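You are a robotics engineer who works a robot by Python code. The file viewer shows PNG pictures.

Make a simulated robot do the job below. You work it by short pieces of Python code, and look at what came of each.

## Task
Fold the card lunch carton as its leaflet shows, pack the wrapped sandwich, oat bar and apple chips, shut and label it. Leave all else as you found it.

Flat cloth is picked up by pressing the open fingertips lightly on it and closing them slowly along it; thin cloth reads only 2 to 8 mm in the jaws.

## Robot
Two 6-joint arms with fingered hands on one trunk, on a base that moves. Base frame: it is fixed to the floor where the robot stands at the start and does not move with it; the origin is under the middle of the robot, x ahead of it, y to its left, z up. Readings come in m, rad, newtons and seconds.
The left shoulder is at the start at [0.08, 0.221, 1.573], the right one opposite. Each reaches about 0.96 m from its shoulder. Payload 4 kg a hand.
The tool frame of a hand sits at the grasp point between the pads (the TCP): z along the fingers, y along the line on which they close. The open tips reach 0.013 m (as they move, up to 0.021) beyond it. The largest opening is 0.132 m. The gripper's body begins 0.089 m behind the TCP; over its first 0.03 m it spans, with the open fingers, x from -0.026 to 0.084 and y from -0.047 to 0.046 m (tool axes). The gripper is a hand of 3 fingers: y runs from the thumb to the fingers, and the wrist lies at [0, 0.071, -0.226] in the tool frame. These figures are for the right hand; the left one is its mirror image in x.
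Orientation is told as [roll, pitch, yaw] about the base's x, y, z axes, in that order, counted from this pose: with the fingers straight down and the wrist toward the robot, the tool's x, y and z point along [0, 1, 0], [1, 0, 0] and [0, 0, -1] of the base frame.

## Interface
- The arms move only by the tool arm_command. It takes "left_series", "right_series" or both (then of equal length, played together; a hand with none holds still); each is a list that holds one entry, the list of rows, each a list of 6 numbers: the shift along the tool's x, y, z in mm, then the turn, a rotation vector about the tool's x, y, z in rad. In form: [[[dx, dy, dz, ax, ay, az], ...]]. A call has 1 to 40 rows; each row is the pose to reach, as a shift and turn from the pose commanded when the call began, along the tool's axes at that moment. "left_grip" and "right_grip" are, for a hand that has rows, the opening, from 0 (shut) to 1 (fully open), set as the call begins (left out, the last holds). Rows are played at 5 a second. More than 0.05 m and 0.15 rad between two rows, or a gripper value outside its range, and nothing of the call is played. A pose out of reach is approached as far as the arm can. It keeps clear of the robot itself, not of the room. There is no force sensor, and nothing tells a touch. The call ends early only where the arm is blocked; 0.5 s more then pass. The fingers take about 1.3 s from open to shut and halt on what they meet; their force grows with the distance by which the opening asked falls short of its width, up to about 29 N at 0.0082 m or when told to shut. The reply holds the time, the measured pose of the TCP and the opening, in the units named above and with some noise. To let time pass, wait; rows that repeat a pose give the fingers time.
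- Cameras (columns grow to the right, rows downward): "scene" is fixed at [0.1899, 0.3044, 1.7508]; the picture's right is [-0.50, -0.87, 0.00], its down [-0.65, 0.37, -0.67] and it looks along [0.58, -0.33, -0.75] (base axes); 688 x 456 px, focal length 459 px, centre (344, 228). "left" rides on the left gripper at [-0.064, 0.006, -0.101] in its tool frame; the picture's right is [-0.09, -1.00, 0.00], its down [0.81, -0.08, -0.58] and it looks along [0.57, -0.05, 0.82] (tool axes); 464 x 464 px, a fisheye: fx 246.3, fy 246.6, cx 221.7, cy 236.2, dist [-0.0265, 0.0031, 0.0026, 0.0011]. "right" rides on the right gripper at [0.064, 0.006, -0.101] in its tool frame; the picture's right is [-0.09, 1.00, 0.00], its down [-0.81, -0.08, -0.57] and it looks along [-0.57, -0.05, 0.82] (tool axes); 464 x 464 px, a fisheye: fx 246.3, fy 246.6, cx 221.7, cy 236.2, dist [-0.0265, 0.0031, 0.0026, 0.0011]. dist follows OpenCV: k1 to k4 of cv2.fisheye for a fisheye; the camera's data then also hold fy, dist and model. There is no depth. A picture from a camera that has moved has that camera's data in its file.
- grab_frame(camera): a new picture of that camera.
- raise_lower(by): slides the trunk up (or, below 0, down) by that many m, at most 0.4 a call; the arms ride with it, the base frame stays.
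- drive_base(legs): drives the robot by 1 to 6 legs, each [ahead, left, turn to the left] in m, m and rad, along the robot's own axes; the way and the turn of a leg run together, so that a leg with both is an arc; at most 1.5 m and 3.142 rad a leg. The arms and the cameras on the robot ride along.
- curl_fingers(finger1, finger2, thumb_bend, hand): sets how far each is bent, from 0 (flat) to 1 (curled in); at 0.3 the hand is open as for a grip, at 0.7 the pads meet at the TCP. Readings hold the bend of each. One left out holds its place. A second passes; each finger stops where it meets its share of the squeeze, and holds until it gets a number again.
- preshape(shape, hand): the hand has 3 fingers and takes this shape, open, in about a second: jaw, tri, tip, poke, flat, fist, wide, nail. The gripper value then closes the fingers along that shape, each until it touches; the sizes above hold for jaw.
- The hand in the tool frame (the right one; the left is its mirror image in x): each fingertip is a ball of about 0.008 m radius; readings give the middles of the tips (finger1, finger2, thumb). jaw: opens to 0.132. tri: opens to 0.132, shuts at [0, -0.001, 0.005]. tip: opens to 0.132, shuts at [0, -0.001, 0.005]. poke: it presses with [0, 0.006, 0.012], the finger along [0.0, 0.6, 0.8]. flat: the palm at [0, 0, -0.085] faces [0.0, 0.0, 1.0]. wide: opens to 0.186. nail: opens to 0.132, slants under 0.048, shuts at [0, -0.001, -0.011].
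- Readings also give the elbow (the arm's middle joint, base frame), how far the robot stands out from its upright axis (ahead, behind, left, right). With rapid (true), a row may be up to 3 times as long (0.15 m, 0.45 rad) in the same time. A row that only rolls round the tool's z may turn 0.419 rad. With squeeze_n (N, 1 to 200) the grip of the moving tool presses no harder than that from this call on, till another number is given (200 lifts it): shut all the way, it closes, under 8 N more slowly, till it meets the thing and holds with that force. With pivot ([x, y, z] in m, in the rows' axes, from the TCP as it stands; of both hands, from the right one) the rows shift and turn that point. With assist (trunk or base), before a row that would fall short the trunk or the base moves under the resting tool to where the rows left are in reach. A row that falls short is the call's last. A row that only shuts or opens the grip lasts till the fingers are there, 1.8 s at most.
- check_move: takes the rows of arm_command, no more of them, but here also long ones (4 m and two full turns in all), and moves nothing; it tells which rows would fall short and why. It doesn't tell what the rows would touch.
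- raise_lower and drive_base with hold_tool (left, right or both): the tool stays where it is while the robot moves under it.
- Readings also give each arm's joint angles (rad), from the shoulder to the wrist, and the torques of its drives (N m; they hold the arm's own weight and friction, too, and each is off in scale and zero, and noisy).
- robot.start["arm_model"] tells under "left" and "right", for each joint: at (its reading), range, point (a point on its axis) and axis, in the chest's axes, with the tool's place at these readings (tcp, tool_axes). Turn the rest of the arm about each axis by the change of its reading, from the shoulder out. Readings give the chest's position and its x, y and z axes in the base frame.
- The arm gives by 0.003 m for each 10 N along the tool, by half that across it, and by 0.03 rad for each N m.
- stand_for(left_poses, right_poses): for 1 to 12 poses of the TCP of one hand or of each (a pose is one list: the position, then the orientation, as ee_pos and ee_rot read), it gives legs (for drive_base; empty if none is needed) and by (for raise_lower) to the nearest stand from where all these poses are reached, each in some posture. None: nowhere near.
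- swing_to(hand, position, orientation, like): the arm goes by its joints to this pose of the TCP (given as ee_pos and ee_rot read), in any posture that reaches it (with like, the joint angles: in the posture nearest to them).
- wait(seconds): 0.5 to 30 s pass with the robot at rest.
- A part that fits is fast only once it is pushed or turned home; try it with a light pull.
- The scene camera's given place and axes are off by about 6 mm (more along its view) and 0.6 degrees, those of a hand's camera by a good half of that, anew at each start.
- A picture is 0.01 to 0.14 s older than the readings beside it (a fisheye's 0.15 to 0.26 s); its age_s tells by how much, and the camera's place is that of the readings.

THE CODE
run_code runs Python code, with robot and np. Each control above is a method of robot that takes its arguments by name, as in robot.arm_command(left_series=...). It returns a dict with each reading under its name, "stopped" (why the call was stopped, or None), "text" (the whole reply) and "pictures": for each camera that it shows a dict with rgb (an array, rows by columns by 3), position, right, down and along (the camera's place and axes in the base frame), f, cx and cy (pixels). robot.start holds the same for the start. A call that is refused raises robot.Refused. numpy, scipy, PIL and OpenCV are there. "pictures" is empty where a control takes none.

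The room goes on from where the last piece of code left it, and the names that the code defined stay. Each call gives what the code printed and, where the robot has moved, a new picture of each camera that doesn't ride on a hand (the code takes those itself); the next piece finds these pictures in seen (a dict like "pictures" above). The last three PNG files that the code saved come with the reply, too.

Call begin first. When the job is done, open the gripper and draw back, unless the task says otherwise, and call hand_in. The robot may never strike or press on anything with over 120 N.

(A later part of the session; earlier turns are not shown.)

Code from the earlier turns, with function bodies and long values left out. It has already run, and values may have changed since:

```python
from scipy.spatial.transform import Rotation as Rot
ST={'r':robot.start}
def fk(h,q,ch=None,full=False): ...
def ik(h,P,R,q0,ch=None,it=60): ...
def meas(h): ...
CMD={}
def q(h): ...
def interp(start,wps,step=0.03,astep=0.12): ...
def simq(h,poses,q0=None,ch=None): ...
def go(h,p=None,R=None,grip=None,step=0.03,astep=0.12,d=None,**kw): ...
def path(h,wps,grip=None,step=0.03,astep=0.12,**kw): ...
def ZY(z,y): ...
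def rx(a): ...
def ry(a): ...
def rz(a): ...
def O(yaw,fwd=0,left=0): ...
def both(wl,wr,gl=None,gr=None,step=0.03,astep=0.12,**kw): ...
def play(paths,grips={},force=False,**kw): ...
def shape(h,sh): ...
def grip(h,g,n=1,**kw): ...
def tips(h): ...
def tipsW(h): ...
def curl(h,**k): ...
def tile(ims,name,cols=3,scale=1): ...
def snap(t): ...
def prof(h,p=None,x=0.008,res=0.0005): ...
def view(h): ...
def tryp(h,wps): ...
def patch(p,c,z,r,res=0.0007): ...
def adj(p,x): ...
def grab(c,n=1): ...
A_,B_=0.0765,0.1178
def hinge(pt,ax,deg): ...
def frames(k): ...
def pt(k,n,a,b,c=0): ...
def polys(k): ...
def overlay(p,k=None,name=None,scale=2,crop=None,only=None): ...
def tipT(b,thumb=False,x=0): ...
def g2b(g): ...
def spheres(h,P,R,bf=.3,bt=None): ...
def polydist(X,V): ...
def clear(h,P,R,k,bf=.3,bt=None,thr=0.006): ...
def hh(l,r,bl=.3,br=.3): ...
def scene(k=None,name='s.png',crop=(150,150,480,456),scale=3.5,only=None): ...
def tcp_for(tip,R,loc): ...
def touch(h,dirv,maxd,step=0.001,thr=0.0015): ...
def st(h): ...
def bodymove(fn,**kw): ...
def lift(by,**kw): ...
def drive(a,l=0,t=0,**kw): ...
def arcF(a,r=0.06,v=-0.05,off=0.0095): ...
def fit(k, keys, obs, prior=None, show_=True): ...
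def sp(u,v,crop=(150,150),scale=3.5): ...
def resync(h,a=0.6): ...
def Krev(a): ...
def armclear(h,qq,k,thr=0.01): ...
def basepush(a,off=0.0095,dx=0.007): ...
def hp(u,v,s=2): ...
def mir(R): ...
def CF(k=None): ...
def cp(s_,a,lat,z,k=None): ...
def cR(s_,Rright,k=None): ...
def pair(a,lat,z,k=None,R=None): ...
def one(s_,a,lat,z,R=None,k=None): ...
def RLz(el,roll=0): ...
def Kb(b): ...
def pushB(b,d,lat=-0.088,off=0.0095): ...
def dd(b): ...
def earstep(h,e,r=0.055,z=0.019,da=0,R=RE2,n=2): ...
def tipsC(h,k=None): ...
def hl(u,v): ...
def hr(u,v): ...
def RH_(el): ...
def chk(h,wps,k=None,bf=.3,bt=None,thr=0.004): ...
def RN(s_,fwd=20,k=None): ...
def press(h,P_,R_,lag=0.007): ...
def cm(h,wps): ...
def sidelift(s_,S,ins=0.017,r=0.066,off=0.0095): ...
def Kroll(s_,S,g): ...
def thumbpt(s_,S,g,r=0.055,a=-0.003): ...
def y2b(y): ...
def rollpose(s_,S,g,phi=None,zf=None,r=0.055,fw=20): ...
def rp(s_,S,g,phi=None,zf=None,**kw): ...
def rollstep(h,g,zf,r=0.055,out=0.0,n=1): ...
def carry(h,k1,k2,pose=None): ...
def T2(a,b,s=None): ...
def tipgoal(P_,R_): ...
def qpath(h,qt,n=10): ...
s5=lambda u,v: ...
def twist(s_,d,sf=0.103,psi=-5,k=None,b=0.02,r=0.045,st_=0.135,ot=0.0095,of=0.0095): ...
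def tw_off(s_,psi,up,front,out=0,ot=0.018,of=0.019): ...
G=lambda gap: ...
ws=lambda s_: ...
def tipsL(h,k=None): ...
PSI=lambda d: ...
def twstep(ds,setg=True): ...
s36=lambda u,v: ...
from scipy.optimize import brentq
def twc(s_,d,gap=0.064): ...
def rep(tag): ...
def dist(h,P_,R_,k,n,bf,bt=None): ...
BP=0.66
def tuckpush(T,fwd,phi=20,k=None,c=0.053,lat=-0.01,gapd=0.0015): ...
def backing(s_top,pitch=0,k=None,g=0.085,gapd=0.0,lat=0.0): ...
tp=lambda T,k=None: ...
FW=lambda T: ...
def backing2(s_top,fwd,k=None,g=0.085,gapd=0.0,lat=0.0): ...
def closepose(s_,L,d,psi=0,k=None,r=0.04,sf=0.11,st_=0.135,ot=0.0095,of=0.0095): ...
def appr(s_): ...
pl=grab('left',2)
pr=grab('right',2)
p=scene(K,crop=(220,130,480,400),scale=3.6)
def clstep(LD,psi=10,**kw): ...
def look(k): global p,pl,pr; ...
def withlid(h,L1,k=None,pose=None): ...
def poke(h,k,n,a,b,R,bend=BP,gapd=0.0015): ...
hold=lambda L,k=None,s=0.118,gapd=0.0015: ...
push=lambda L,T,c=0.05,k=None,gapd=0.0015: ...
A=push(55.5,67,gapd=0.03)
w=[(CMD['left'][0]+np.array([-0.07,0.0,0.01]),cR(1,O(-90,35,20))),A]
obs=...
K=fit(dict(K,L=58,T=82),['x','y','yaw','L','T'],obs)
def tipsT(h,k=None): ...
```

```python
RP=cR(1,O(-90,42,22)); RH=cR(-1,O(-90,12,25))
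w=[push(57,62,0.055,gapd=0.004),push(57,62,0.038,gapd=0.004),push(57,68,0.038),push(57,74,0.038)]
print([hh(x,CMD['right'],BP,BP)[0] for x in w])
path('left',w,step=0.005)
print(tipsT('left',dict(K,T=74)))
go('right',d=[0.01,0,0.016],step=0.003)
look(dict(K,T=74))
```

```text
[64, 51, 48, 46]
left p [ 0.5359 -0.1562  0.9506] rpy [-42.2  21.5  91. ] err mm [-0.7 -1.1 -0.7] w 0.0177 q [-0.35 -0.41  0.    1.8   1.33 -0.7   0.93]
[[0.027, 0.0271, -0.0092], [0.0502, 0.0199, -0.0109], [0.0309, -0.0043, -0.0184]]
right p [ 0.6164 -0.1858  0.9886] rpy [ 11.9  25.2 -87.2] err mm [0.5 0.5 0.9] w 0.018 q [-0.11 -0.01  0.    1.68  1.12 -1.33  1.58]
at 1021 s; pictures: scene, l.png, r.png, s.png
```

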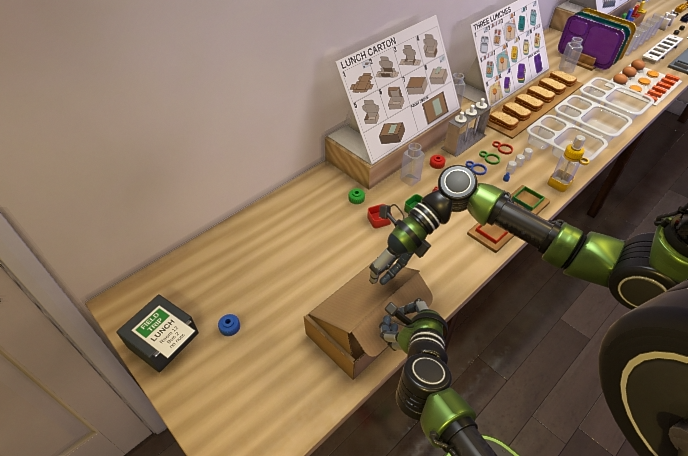

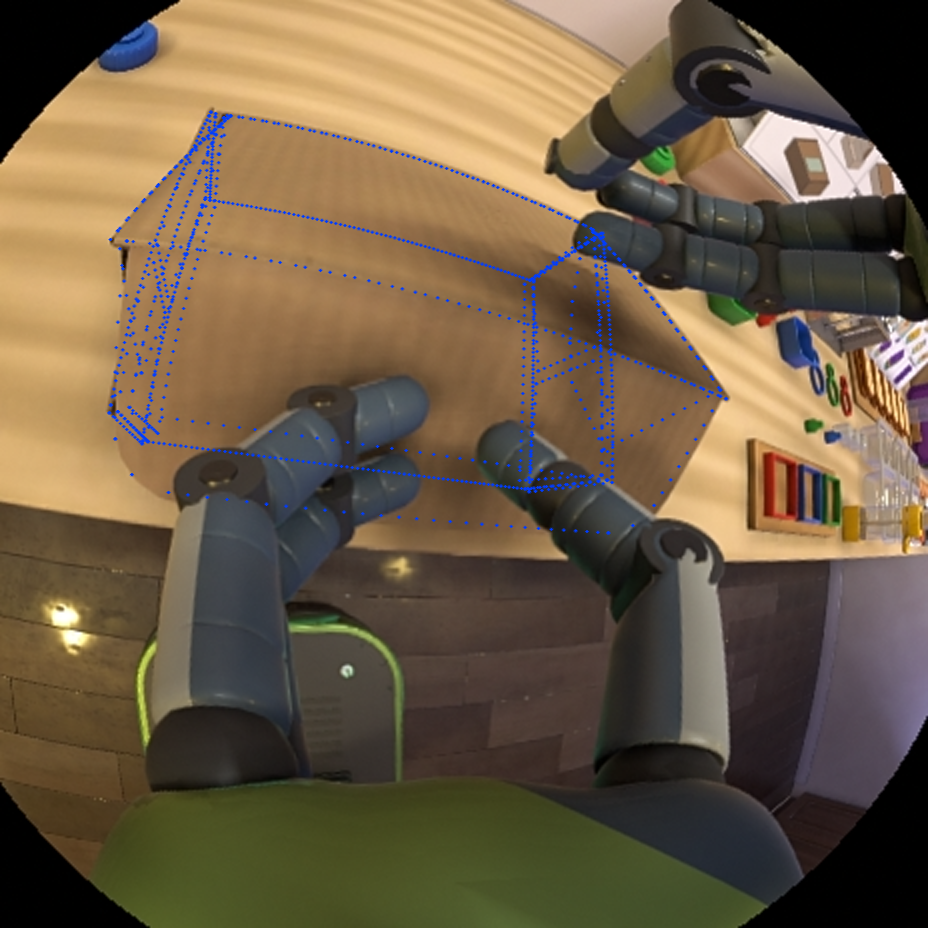

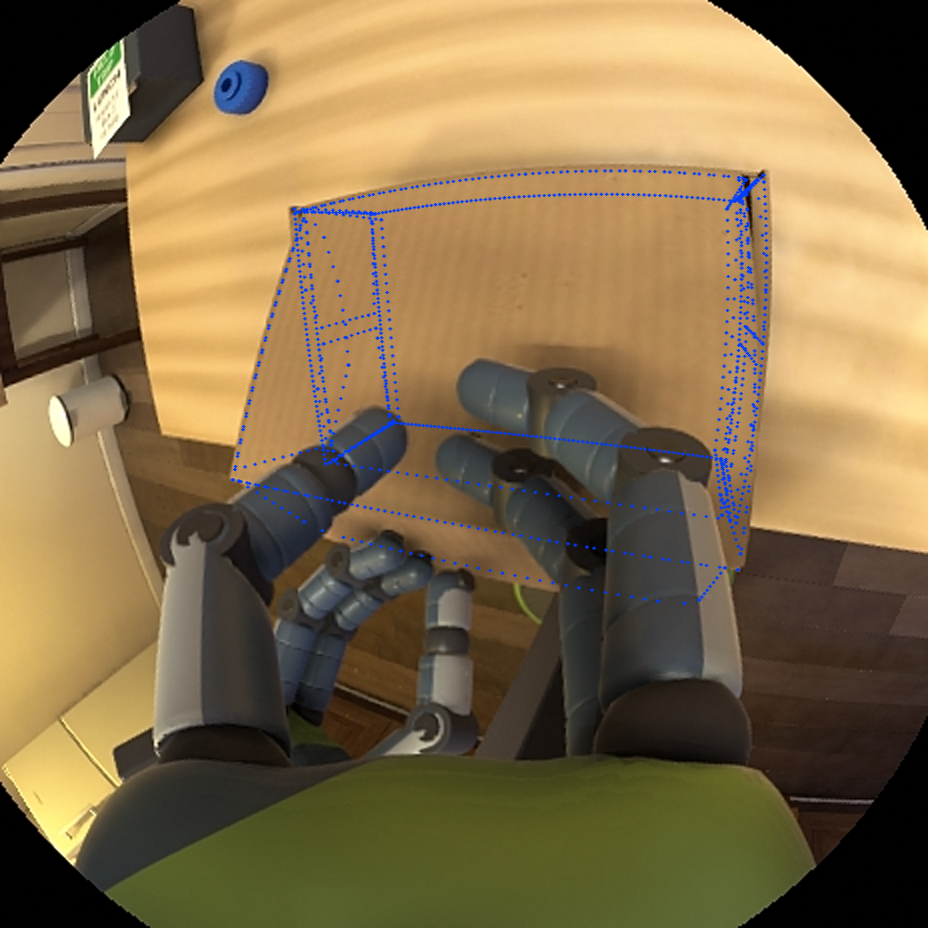

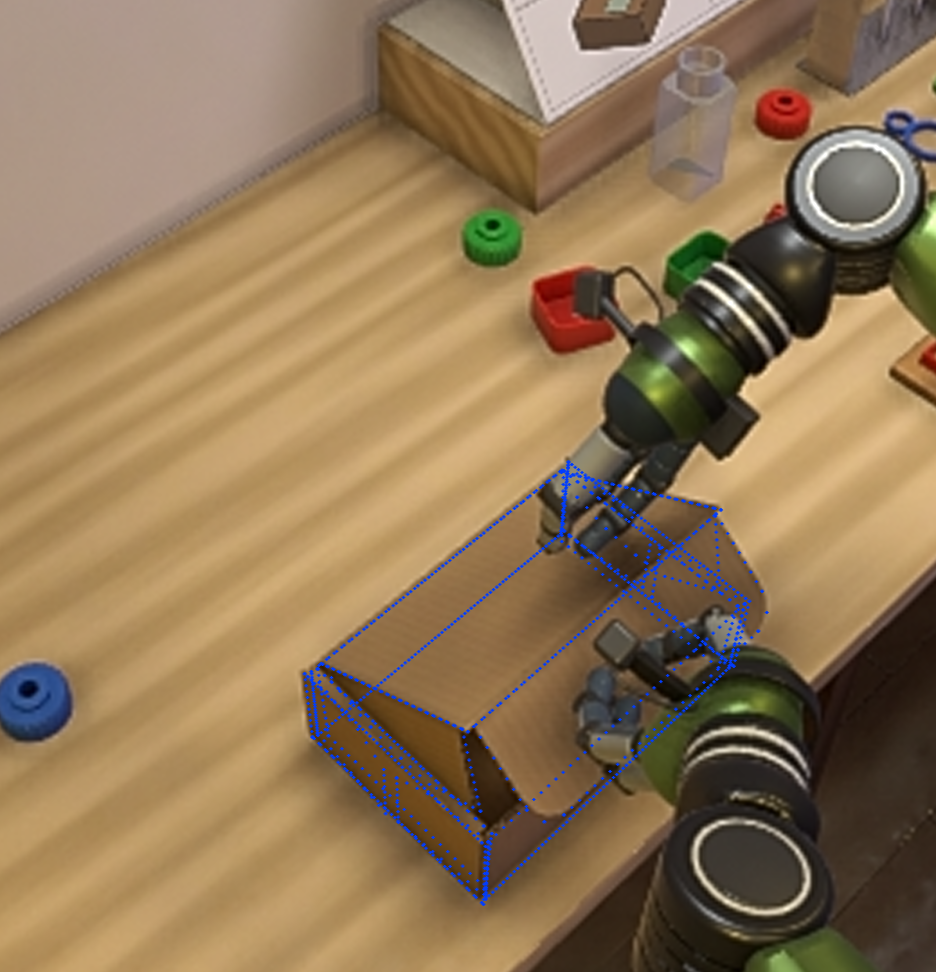

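```python
K.update(T=75)
BS=y2b(0.045)
def stop(fwd,gapd=0.001,k=None,z=0.062,lat=0.01):
    k=k or K; R=cR(-1,O(-90+7.5,fwd,0),k)
    f=lambda off: tcp_for(cp(1,A_+off,lat,z,k),R,np.array([0,0,0.005]))
    off=0.06
    while min(dist('right',f(off),R,k,n,BS)[0] for n in ('B','L'))>gapd+0.0015: off-=0.0005
    return f(off),R
for fwd in (5,12,20):
    A=stop(fwd); qq,e=ik('right',*A,q('right')); print(fwd,A[0].round(3),qq.round(2),round(e,4),clear('right',*A,K,BS,BS,0.008))
A=stop(15)
w=[(CMD['right'][0]+np.array([0.05,0,0.02]),RH),(A[0]+np.array([0.012,0,0.08]),A[1]),(A[0]+np.array([0.012,0,0.0]),A[1])]
chk('right',w,K,BS,BS,0.015)
Q,e=simq('right',interp(CMD['right'],w,0.02)); SL_,NL_=spheres('left',*CMD['left'],BP)
def fore(h,qq):
    _,_,pts,_=fk(h,qq,None,True); return np.linspace(pts[3],pts[5],15)
print(min((np.linalg.norm(fore('right',qq)[:,None]-SL_[None,:,:3],axis=2)-SL_[None,:,3]-0.055).min() for qq in Q))
```

```text
5 [ 0.72  -0.154  0.868] [-0.29  0.56  0.    0.68  0.74 -1.12  1.45] 0.0001 {'B': ('thd', 2), 'L': ('thd', 2)}
12 [ 0.722 -0.154  0.868] [-0.3   0.45  0.    0.84  0.71 -1.06  1.44] 0.0 {'B': ('thd', 2), 'L': ('thd', 2)}
20 [ 0.724 -0.154  0.868] [-0.32  0.36  0.    0.97  0.7  -0.96  1.39] 0.0 {'B': ('thd', 2), 'L': ('thd', 2)}
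right ik 0.0002 [-0.3   0.46  0.    0.82  0.72 -1.01  1.39] min q2 0.02 {'B': ('thd', 14), 'L': ('thd', 14)}
0.11068366798485113
at 1021 s; pictures: none, as the robot has not moved
```

```python
path('right',w[:1],step=0.02,quiet=True); curl('right',finger1=BS,finger2=BS,thumb_bend=BS)
A=stop(12); path('right',[(A[0]+np.array([0.012,0,0.08]),A[1]),(A[0]+np.array([0.012,0,0.0]),A[1])],step=0.02,quiet=True); resync('right',0.8)
go('right',*A,step=0.004); print(tipsC('right'))
path('left',[push(57,T,0.038) for T in (80,87,94)],step=0.004)
print(tipsT('left',dict(K,T=94)),tipsC('right'))
look(dict(K,T=94))
```

```text
right p [ 0.7241 -0.1548  0.8688] rpy [ 12.   -1.7 -81.5] err mm [ 1.8 -0.4  0.4] w 0.0753 q [-0.3   0.44  0.    0.88  0.7  -1.07  1.44]
[[0.117, -0.0319, 0.0656], [0.0934, -0.0358, 0.0613], [0.0934, 0.0538, 0.0622]]
left p [ 0.5388 -0.156   0.9441] rpy [-42.3  21.5  91. ] err mm [-2.6 -0.9  1.7] w 0.0168 q [-0.35 -0.4   0.    1.77  1.35 -0.69  0.9 ]
[[0.026, 0.0264, -0.0126], [0.0485, 0.0209, -0.0211], [0.0271, -0.0042, -0.0222]] [[0.1168, -0.032, 0.0657], [0.0931, -0.0359, 0.0614], [0.0942, 0.0533, 0.0628]]
at 1031 s; pictures: scene, l.png, r.png, s.png
```

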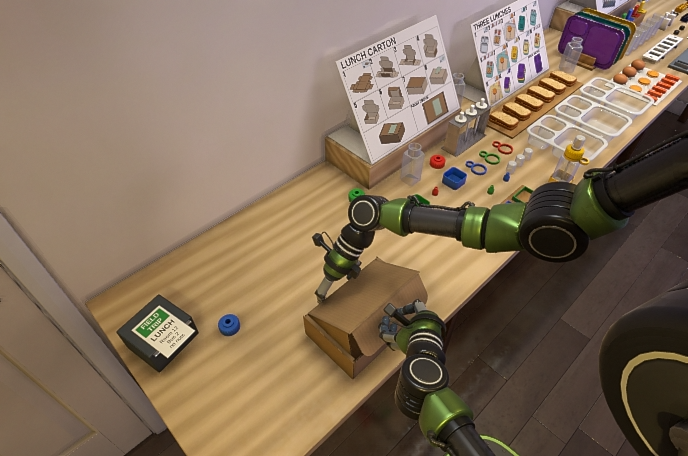

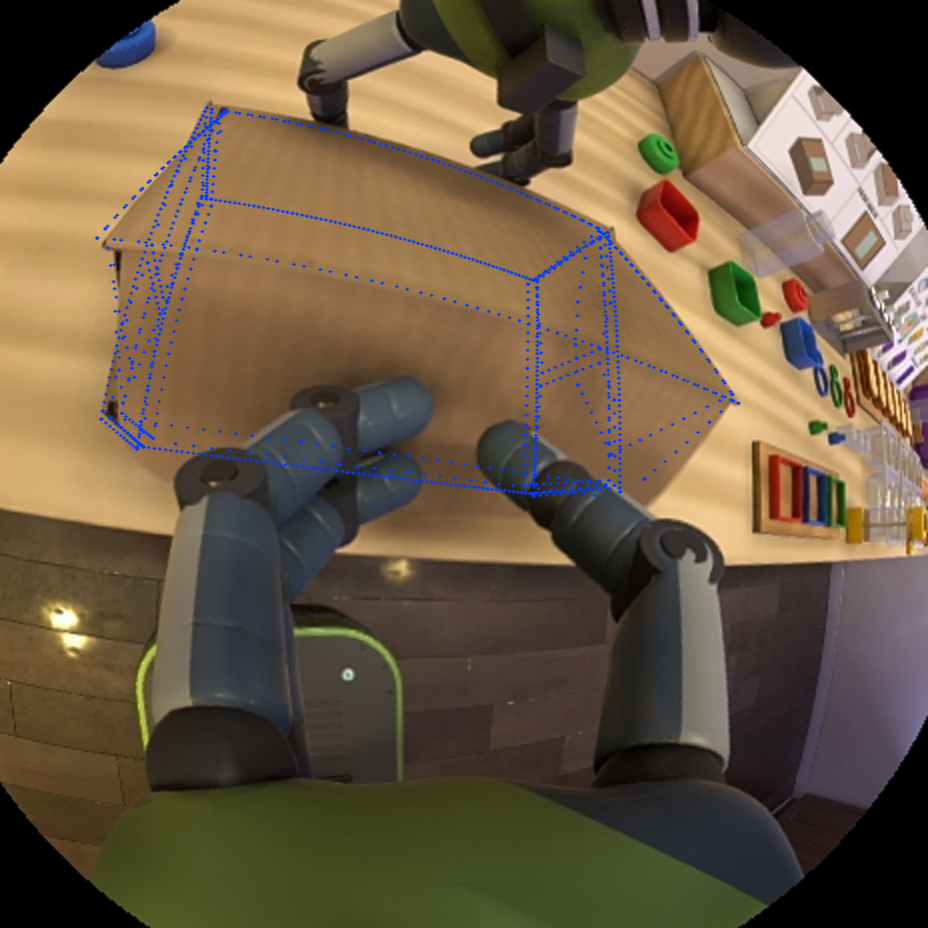

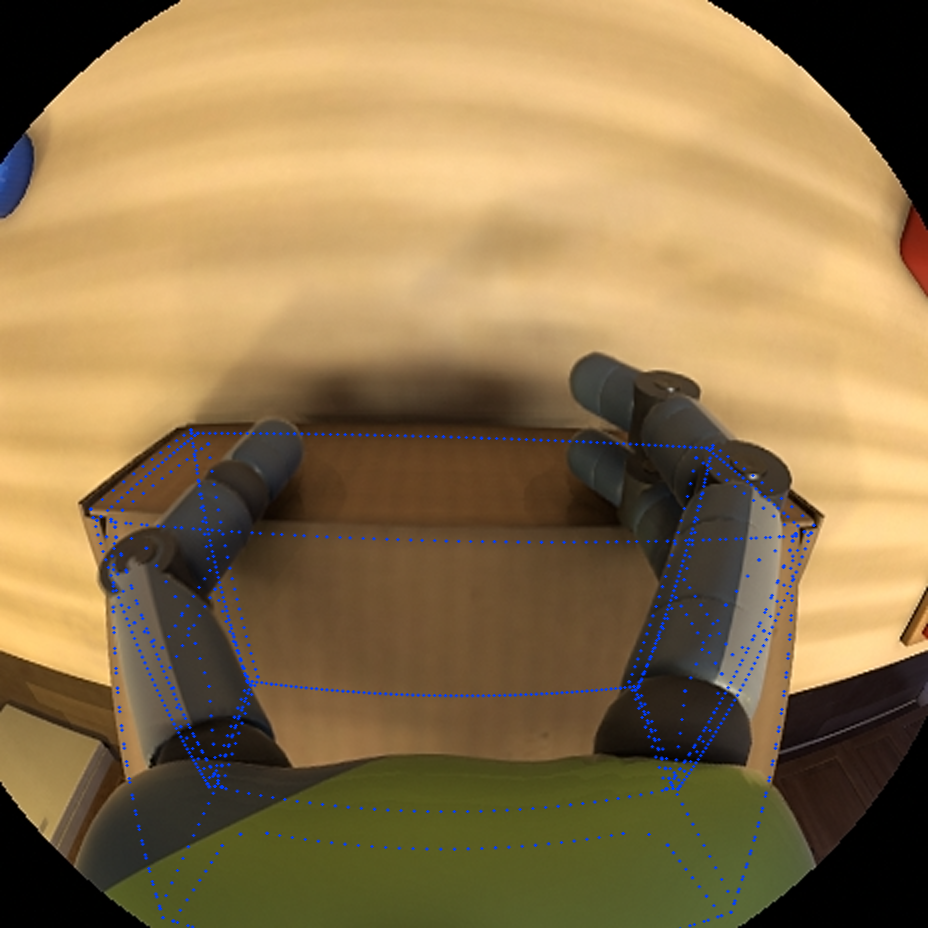

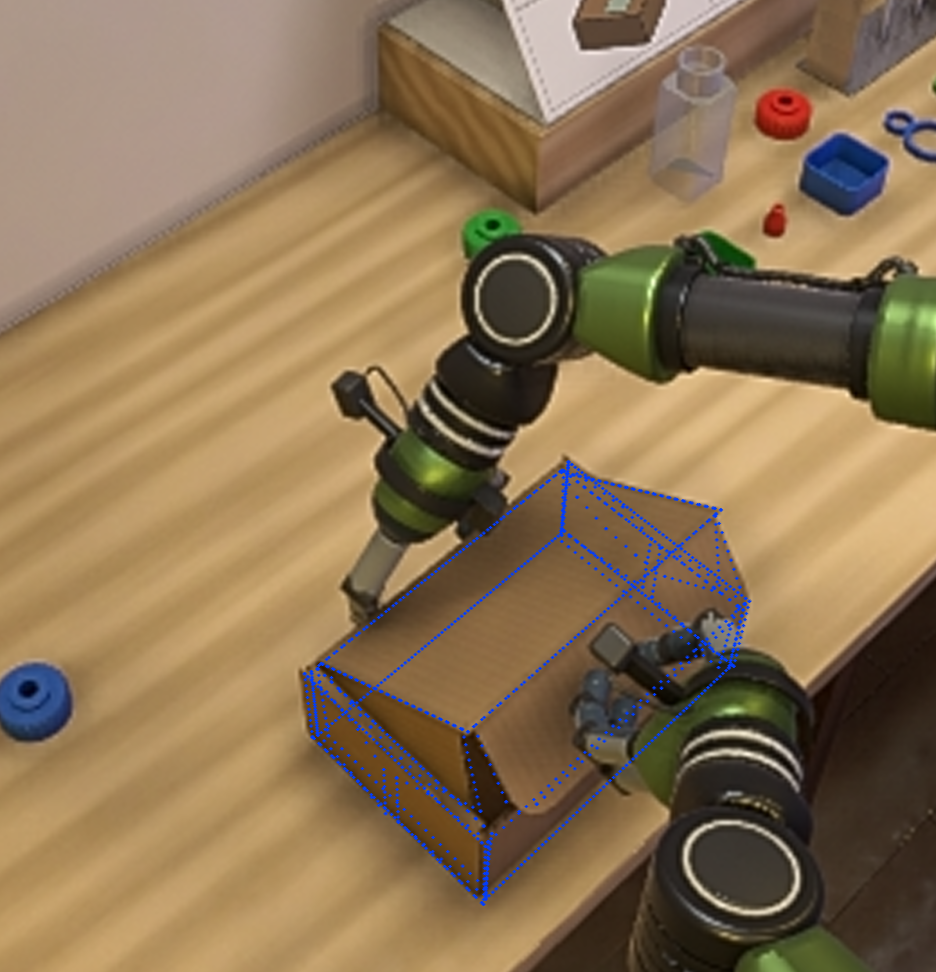

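```python
obs=[(p,'SL',(0.078,0.1953),s36(301,673)),(p,'SR',(0.078,-0.1953),s36(566,458)),(p,'L',(0.3055,-0.1065),s36(716,509)),(p,'L',(0.3055,0.1065),s36(466,734)),(p,'T',((0.3785,0.08),(0.3785,-0.08)),s36(570,783)),
(pl,'SL',(0.078,0.1953),hp(208,102)),(pl,'L',(0.3055,0.1065),hp(103,245)),(pl,'L',(0.3055,-0.1065),hp(735,402)),(pl,'T',((0.3785,0.08),(0.3785,-0.08)),hp(460,507)),
(pr,'SR',(0.078,-0.1953),hp(824,516)),(pr,'SL',(0.078,0.1953),hp(80,506))]
K=fit(dict(K,L=58,T=82),['x','y','yaw','L','T'],obs); print(tipsT('left'))
def tuckto(L,T,c=None,gain=1.0):
    t=np.array(tipsT('left'))[0]; c=c or t[0]
    goal=pt(dict(K,L=L,T=T),'T',0.3055+c,t[1],t[2]); d=(goal-tipsW('left')[0])*gain; print('move',(d*1000).round(1))
    go('left',d=d,step=0.003,quiet=True)
    print('lag',((CMD['left'][0]-meas('left')[0])*1000).round(1),tipsT('left',dict(K,L=L,T=T)))
tuckto(58,98,gain=1.15)
look(dict(K,L=58,T=98))
```

```text
{'x': 0.629, 'y': -0.1665, 'yaw': 1.4416, 'L': 58.5356, 'T': 81.7212} res [ 0.2 -0.4 -0.6  0.2  0.6  0.2  0.6 -0.3 -2.3 -0.2  1.4 -0.2 -0.4 -1.2 -0.9  0.6 -3.8 -0.7  4.3 -1.4]
[[0.026, 0.0275, -0.01], [0.0497, 0.0221, -0.0141], [0.0291, -0.003, -0.0194]]
move [ 6.3  0.2 -5.5]
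lag [ 2.2 -1.2 -2.8] [[0.0223, 0.025, -0.0102], [0.0468, 0.0242, -0.0193], [0.0255, -0.0009, -0.0188]]
at 1032 s; pictures: scene, l.png, r.png, s.png
```

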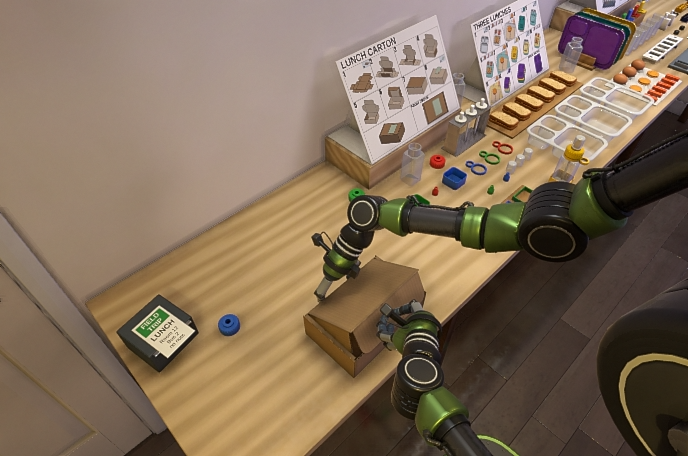

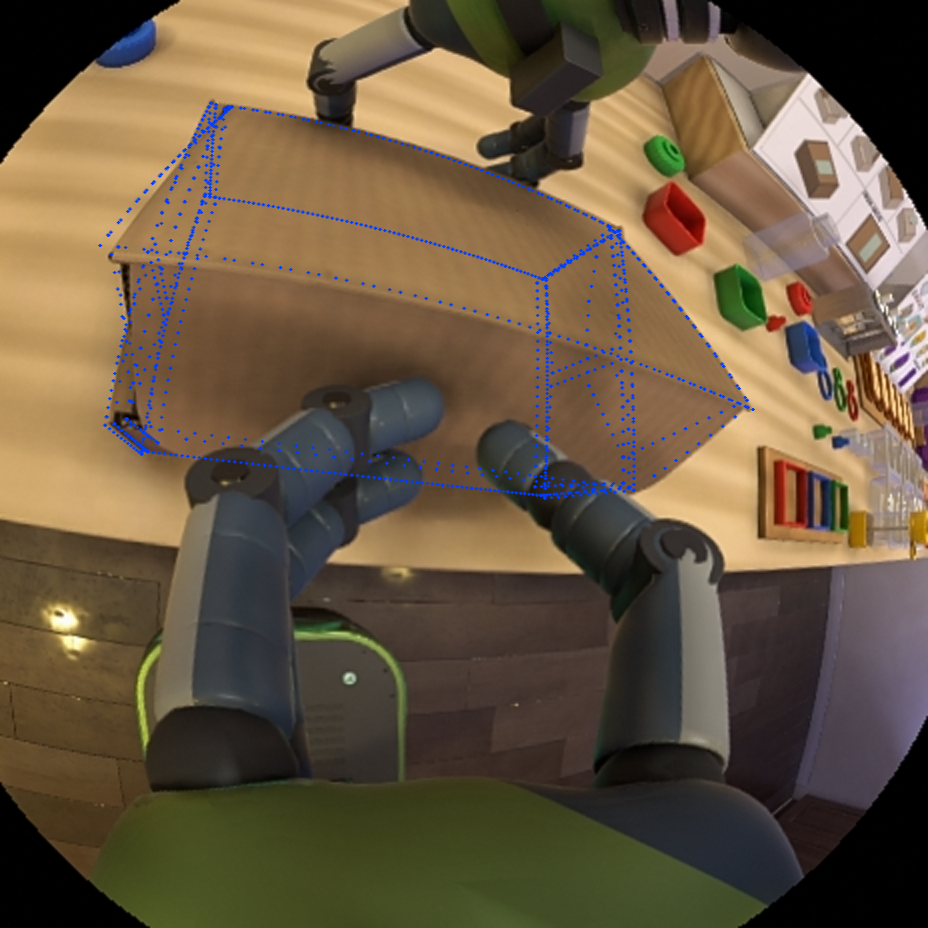

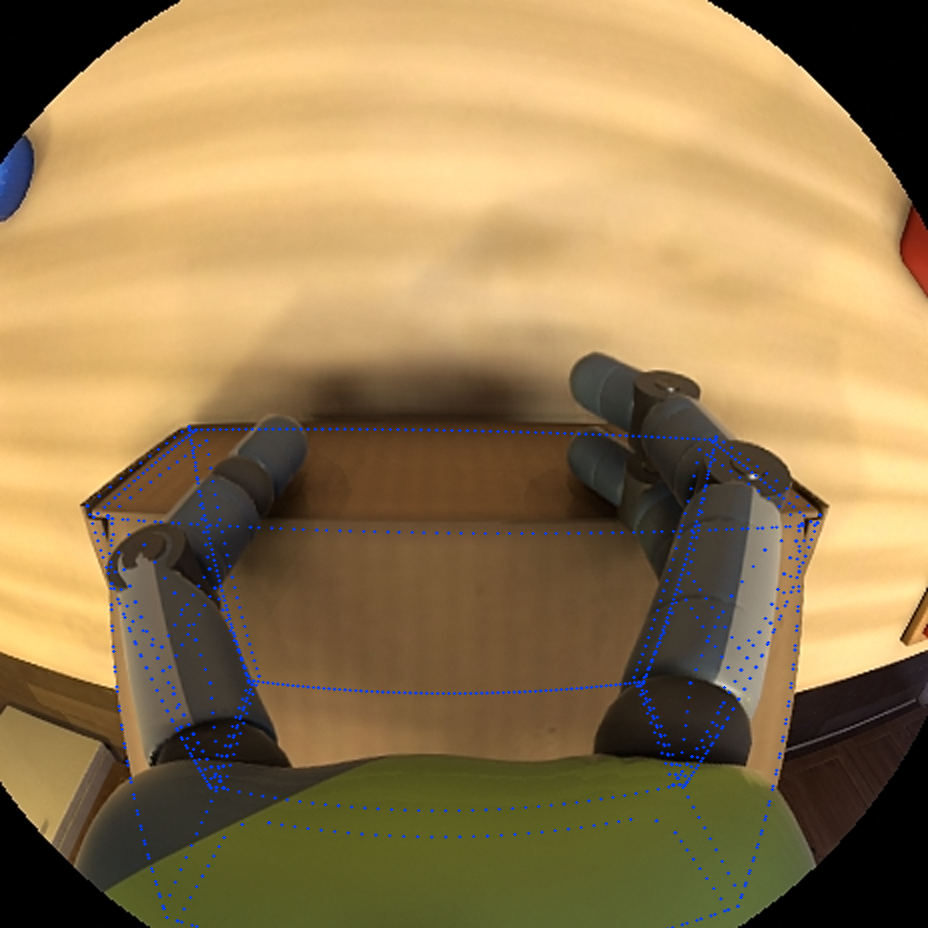

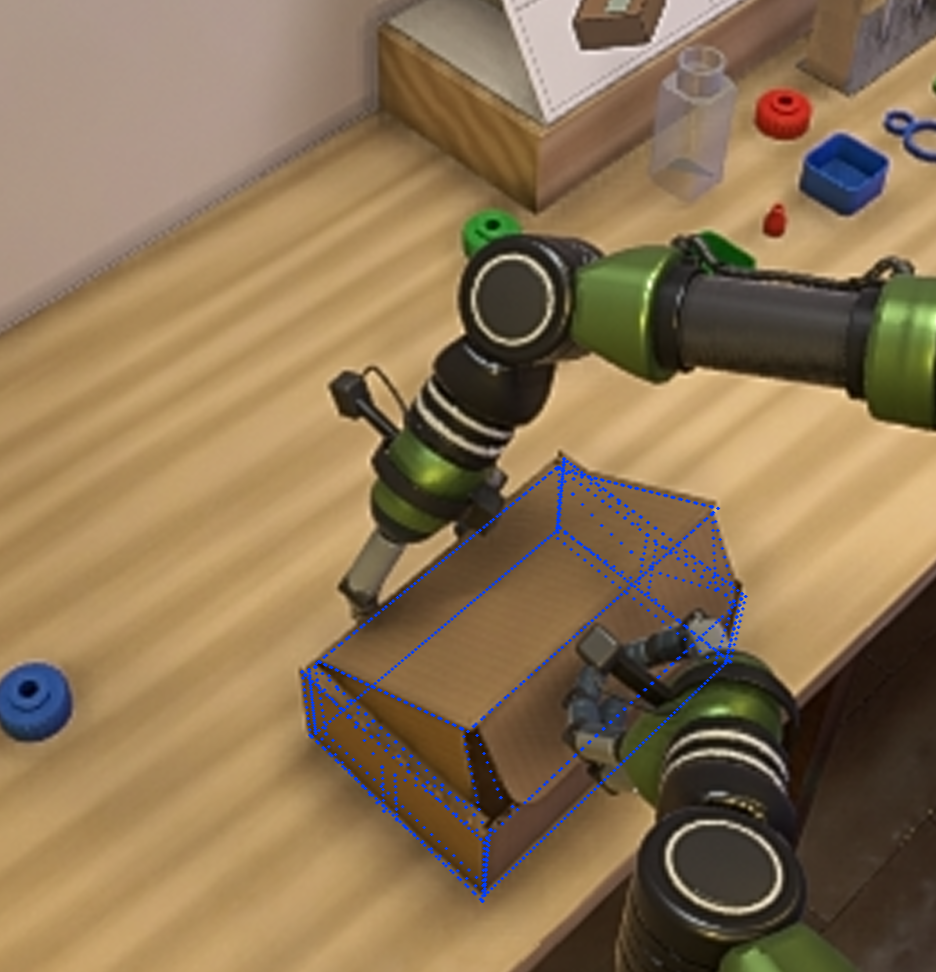

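```python
p=scene(None,crop=(295,255,435,385),scale=7)
overlay(pl,None,'l.png',5,(30,90,200,260))
```

```text
at 1032 s; pictures: s.png, l.png
```

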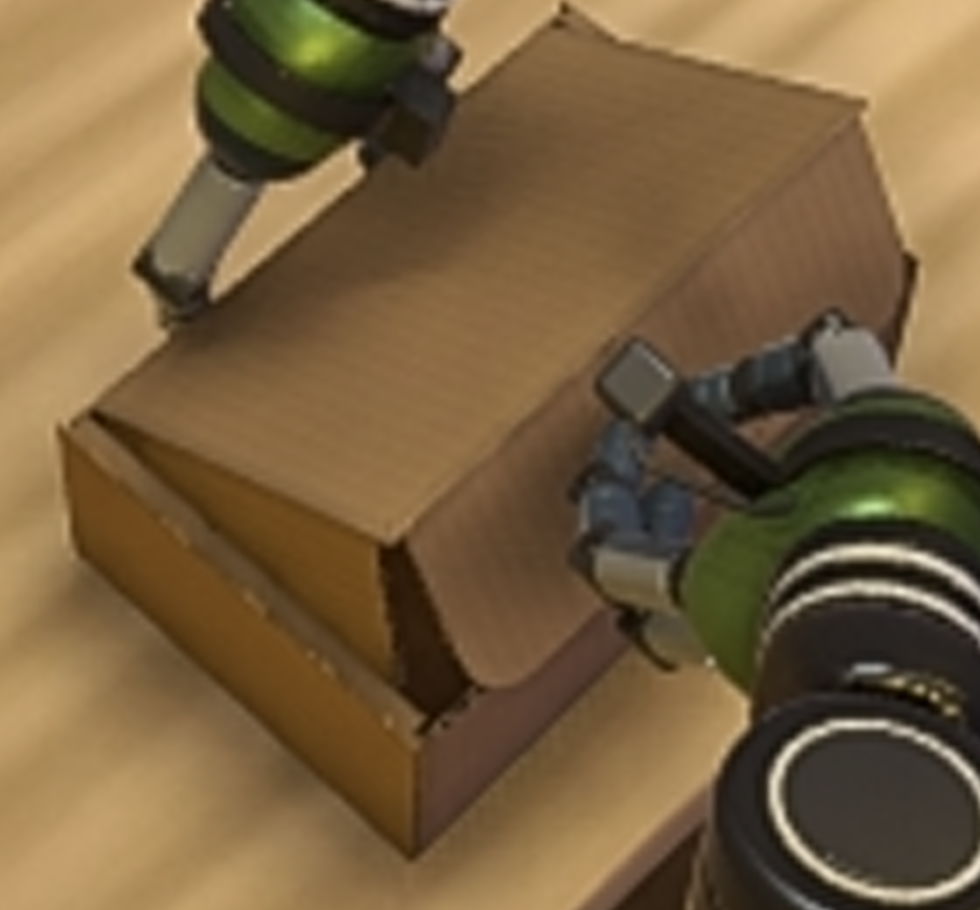

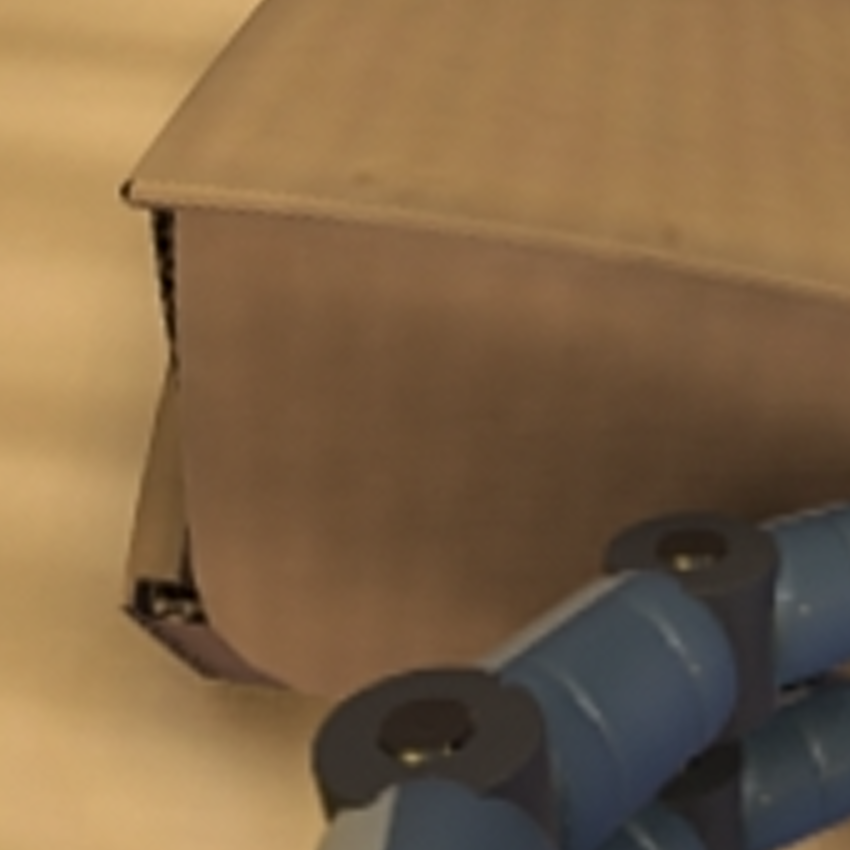

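```python
s7=lambda u,v:np.array([(u+.5)/7-.5+295,(v+.5)/7-.5+255])
l5=lambda u,v:np.array([(u+.5)/5-.5+30,(v+.5)/5-.5+90])
obs=[(p,'SL',(0.078,0.1953),s7(60,427)),(p,'SR',(0.078,-0.1953),s7(564,6)),(p,'L',(0.3055,-0.1065),s7(866,102)),(p,'L',(0.3055,0.1065),s7(386,543)),(p,'T',((0.3785,0.08),(0.3785,-0.08)),s7(590,636)),
(p,'SL',(-0.078,0.1953),s7(417,740)),(p,'base',(-0.078,0.119),s7(411,858)),(p,'base',(0.078,0.119),s7(76,548)),(p,'SR',(-0.078,-0.1953),s7(913,256)),
(pl,'SL',(0.078,0.1953),hp(212,101)),(pl,'L',(0.3055,0.1065),l5(124,191)),(pl,'L',(0.3055,-0.1065),hp(750,407)),(pl,'T',((0.3785,0.08),(0.3785,-0.08)),hp(460,492)),(pl,'SL',(-0.078,0.1953),l5(124,607)),
(pr,'SR',(0.078,-0.1953),hp(828,508)),(pr,'SL',(0.078,0.1953),hp(82,507))]
K3=fit(dict(K,L=60,T=92),['x','y','z','yaw','pitch','L','T'],obs)
def tiprel(k):
    f=frames(k)['base']; a=(pt(k,'T',0.3785,0)-f[:3,3])@f[:3,:3]; return 'tip inside wall by %.1f mm, above wall top by %.1f mm'%((a[0]+0.0765)*1000,(a[2]-0.077)*1000)
print(tiprel(K3),tipsT('left',K3))
for L,T in ((57,100),(57,106),(60,106)): print(L,T,tiprel(dict(K3,L=L,T=T)))
```

```text
{'x': 0.6305, 'y': -0.168, 'z': 0.8051, 'yaw': 2.3316, 'pitch': 0.8163, 'L': 60.6923, 'T': 89.0713} res [ 0.2 -0.3 -0.1 -0.1  0.7  1.   1.2  0.7  0.2  0.7  1.1  0.9  1.3  0.1  0.7  1.1  1.1  0.  -1.3 -0.3 -0.1  0.7 -0.1 -0.1 -0.1 -0.8  0.2 -1.   0.6 -0. ]
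tip inside wall by -15.5 mm, above wall top by 10.1 mm [[0.0217, 0.0277, -0.008], [0.0472, 0.0271, -0.014], [0.0261, 0.0019, -0.0165]]
57 100 tip inside wall by -2.3 mm, above wall top by 14.4 mm
57 106 tip inside wall by 4.9 mm, above wall top by 11.9 mm
60 106 tip inside wall by 4.6 mm, above wall top by 4.2 mm
at 1032 s; pictures: none, as the robot has not moved
```

```python
K=K3
def tuckpose(L,T,c1=0.022,lead=0.0015,over=0.0015):
    k=dict(K,L=L,T=T); P0,R0_=CMD['left']; ft=np.array(ST['r']['left_fingertips']); ax=CF()[1][:,1]
    f=frames(k)['T']; n=f[:3,2]
    ang=brentq(lambda a:(Rot.from_rotvec(ax*a).as_matrix()@R0_@(ft[1]-ft[0]))@n-lead,-0.9,0.9)
    R=Rot.from_rotvec(ax*ang).as_matrix()@R0_
    return pt(k,'T',0.3055+c1,0.0275,-0.0095+over)-R@ft[0],R,np.degrees(ang)
for L,T in ((59.5,92),(58,99),(58,106)):
    P_,R_,a_=tuckpose(L,T); print(round(a_,1),P_,ik('left',P_,R_,q('left'))[0].round(2),clear('left',P_,R_,dict(K,L=L,T=T),BP,BP,0.012))
print(CMD['left'][0]); cm('left',[tuckpose(58,106)[:2]])
```

```text
-18.6 [ 0.5487 -0.1537  0.9379] [-0.36 -0.38  0.    1.56  1.89 -0.68  0.1 ] {'T': ('f1tip', -3)}
-24.1 [ 0.5529 -0.1535  0.9386] [-0.36 -0.36  0.    1.49  2.02 -0.72 -0.11] {'T': ('f1tip', -3)}
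-31.1 [ 0.556  -0.1534  0.9355] [-0.37 -0.33  0.    1.38  2.18 -0.8  -0.37] {'T': ('f1tip', -3)}
[ 0.5477 -0.1549  0.9369]
{'stopped': None, 'every row is in reach': '', 'left fingertips at the last pose, as now bent (base frame)': [[0.583, -0.009, 0.944], [0.578, -0.01, 0.92], [0.581, -0.036, 0.941]]}
at 1032 s; pictures: scene
```

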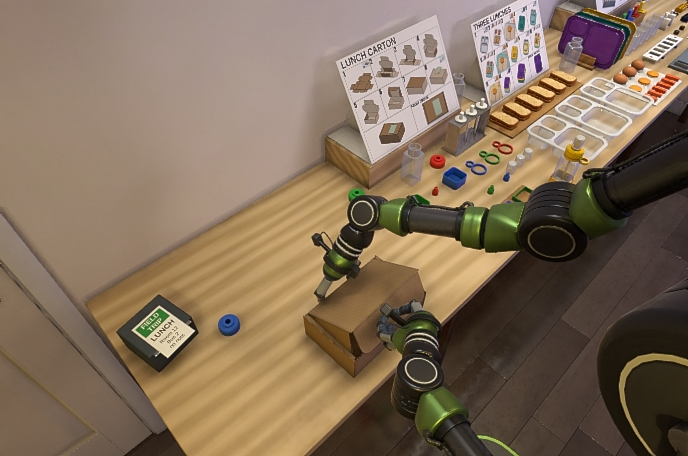

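```python
w=[tuckpose(L,T)[:2] for L,T in ((59.5,92),(58,99),(58,105))]
path('left',w,step=0.003,astep=0.05)
print(tipsT('left',dict(K,L=58,T=105)),tipsC('right'))
pl=grab('left',2); overlay(pl,dict(K,L=58,T=105),'l.png',2)
p=scene(None,crop=(295,255,435,385),scale=7)
```

```text
left p [ 0.5548 -0.1533  0.9383] rpy [-74.1  18.   79.8] err mm [-0.8  0.1  2.4] w 0.0176 q [-0.38 -0.35  0.    1.41  2.17 -0.78 -0.35]
[[0.022, 0.0332, -0.0081], [0.0461, 0.0292, -0.0097], [0.0266, 0.0019, -0.0165]] [[0.1133, -0.0327, 0.0627], [0.0898, -0.035, 0.0585], [0.0919, 0.0537, 0.0582]]
at 1035 s; pictures: scene, l.png, s.png
```

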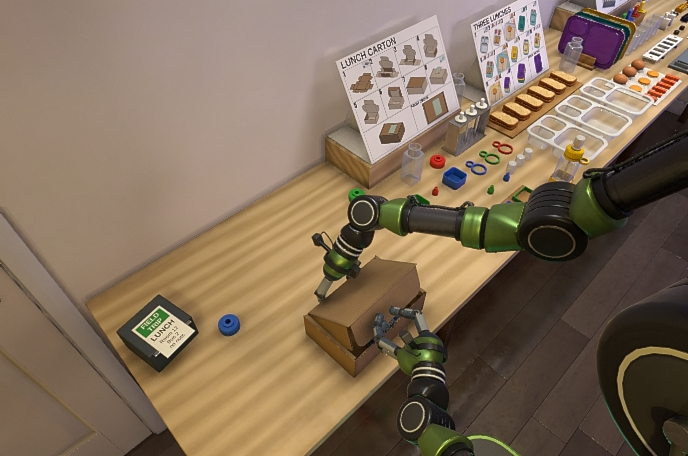

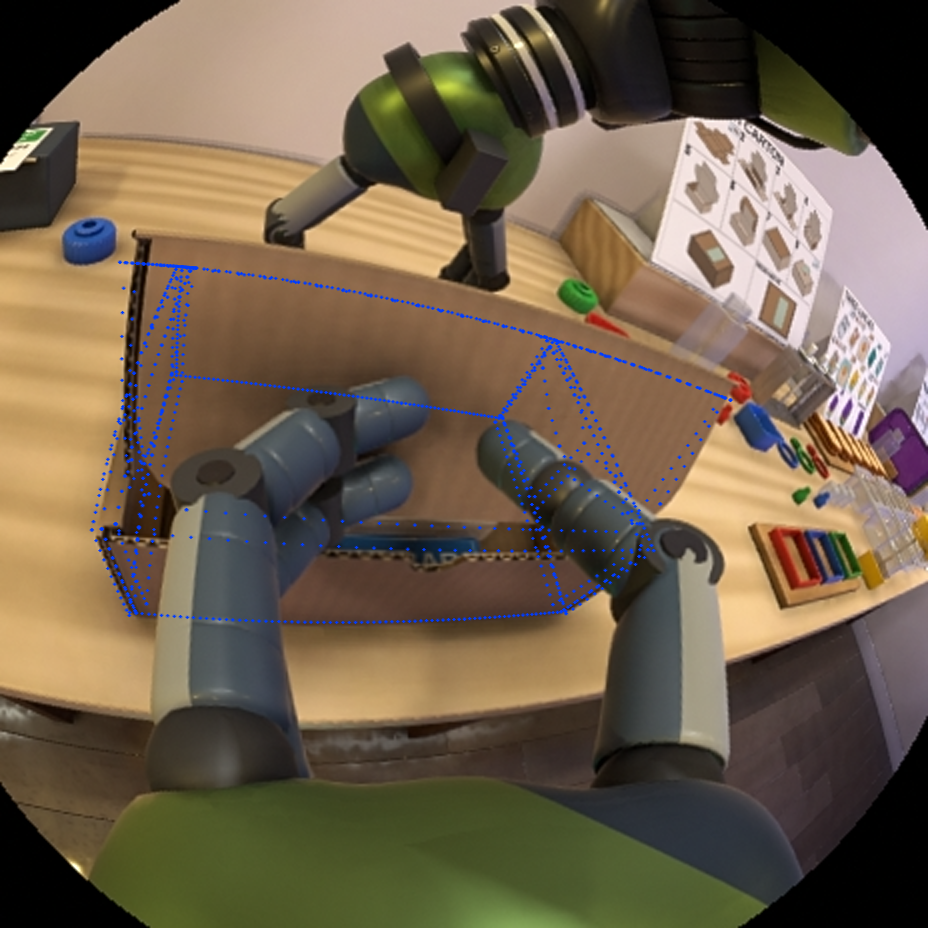

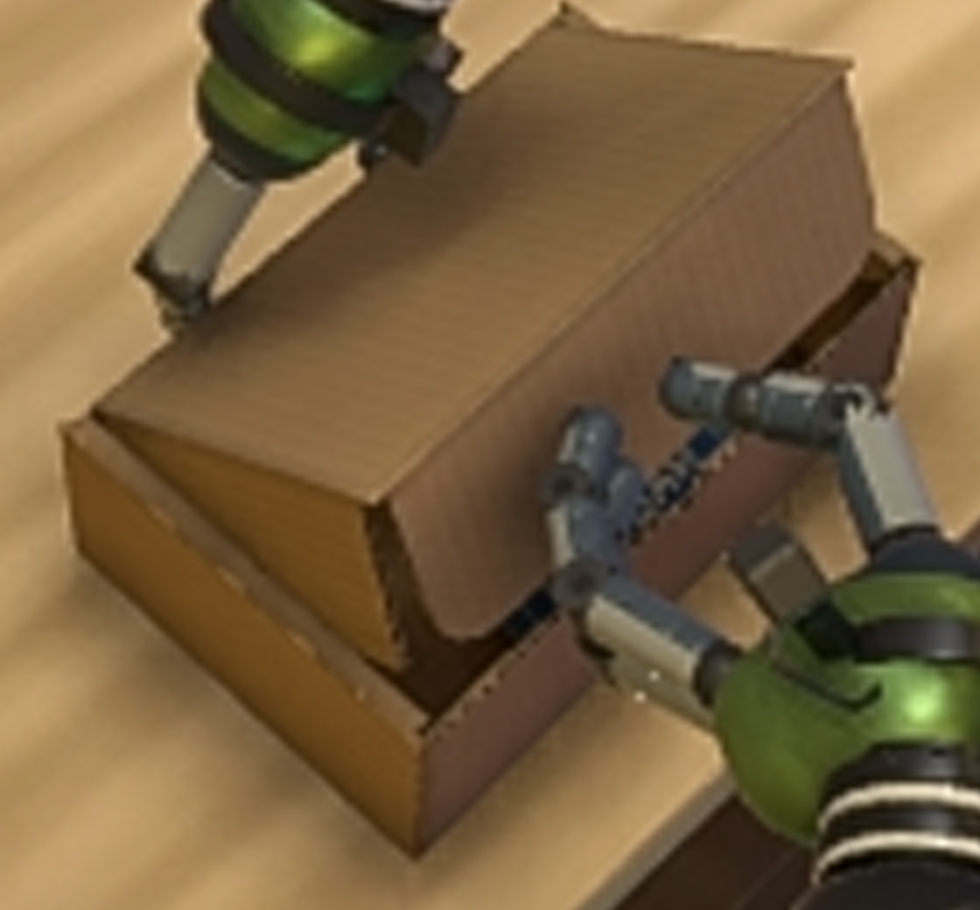

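```python
obs=[(p,'SL',(0.078,0.1953),s7(62,427)),(p,'SR',(0.078,-0.1953),s7(565,6)),(p,'L',(0.3055,-0.1065),s7(851,63)),(p,'L',(0.3055,0.1065),s7(370,503)),(p,'T',((0.3785,0.08),(0.3785,-0.08)),s7(530,602)),(p,'T',((0.3785,0.08),(0.3785,-0.08)),s7(800,332)),
(p,'SL',(-0.078,0.1953),s7(420,740)),(p,'base',(-0.078,0.119),s7(415,858)),(p,'base',(0.078,0.119),s7(78,548)),(p,'SR',(-0.078,-0.1953),s7(917,260)),
(pl,'L',(0.3055,0.1065),hp(134,233)),(pl,'L',(0.3055,-0.1065),hp(729,393)),(pl,'T',((0.3785,0.08),(0.3785,-0.08)),hp(460,521)),(pl,'SL',(-0.078,0.1953),hp(98,538)),(pl,'base',(-0.078,0.119),hp(130,615)),(pl,'F',((-0.1535,0.08),(-0.1535,-0.08)),hp(500,558))]
K=fit(dict(K,L=55,T=105),['x','y','z','yaw','pitch','L','T'],obs); print(tiprel(K),tipsT('left'))
for L in (60,64,68): print(L,tiprel(dict(K,L=L)),clear('left',*withlid('left',L),dict(K,L=L),BP,BP,0.012))
```

```text
{'x': 0.6319, 'y': -0.1698, 'z': 0.7997, 'yaw': 1.7997, 'pitch': 0.1384, 'L': 53.6741, 'T': 103.123} res [ 0.4 -0.4  0.6  0.6  0.7  1.4  0.2  0.2  0.4 -1.2  0.   1.7 -0.1  1.5  0.   0.3  0.8  1.9 -0.1  1.6  1.4 -3.2  0.3  0.5 -1.4  0.7 -0.2  0.2]
tip inside wall by 2.3 mm, above wall top by 21.7 mm [[0.0281, 0.0345, -0.0101], [0.0523, 0.0304, -0.0094], [0.0334, 0.0031, -0.0178]]
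60 tip inside wall by 1.1 mm, above wall top by 5.1 mm {'T': ('f2tip', -2)}
64 tip inside wall by 1.3 mm, above wall top by -5.4 mm {'F': ('f2d', 6), 'T': ('f2tip', -2)}
68 tip inside wall by 2.2 mm, above wall top by -15.9 mm {'F': ('f2tip', -4), 'T': ('f2tip', -2)}
at 1035 s; pictures: none, as the robot has not moved
```

```python
def withtuck(h,L,T,k=None,pose=None):
    k=k or K; M=frames(dict(k,L=L,T=T))['T']@np.linalg.inv(frames(k)['T']); P_,R_=pose or CMD[h]
    return M[:3,:3]@P_+M[:3,3],M[:3,:3]@R_
w=[withtuck('left',L,T) for L,T in ((54,107.5),(57,107.5),(60,107.5),(64,107.5))]
print(simq('left',w)[0][-1].round(2),clear('left',*w[-1],dict(K,L=64,T=107.5),BP,BP,0.012))
path('left',w,step=0.003,astep=0.04)
Kd=dict(K,L=64,T=107.5); print(tipsT('left',Kd))
pl=grab('left',2); overlay(pl,Kd,'l.png',2)
p=scene(None,crop=(295,255,435,385),scale=7)
```

```text
[-0.38 -0.17  0.    0.95  2.43 -1.1  -0.88] {'F': ('f2d', 4), 'T': ('f2tip', -2)}
left p [ 0.5484 -0.1544  0.9073] rpy [-88.7  14.6  75.7] err mm [-2.2 -0.8  1.1] w 0.0169 q [-0.4  -0.19  0.    0.98  2.44 -1.08 -0.88]
[[0.03, 0.0323, -0.0098], [0.0513, 0.0212, -0.0116], [0.0344, 0.0022, -0.0185]]
at 1038 s; pictures: scene, l.png, s.png
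```

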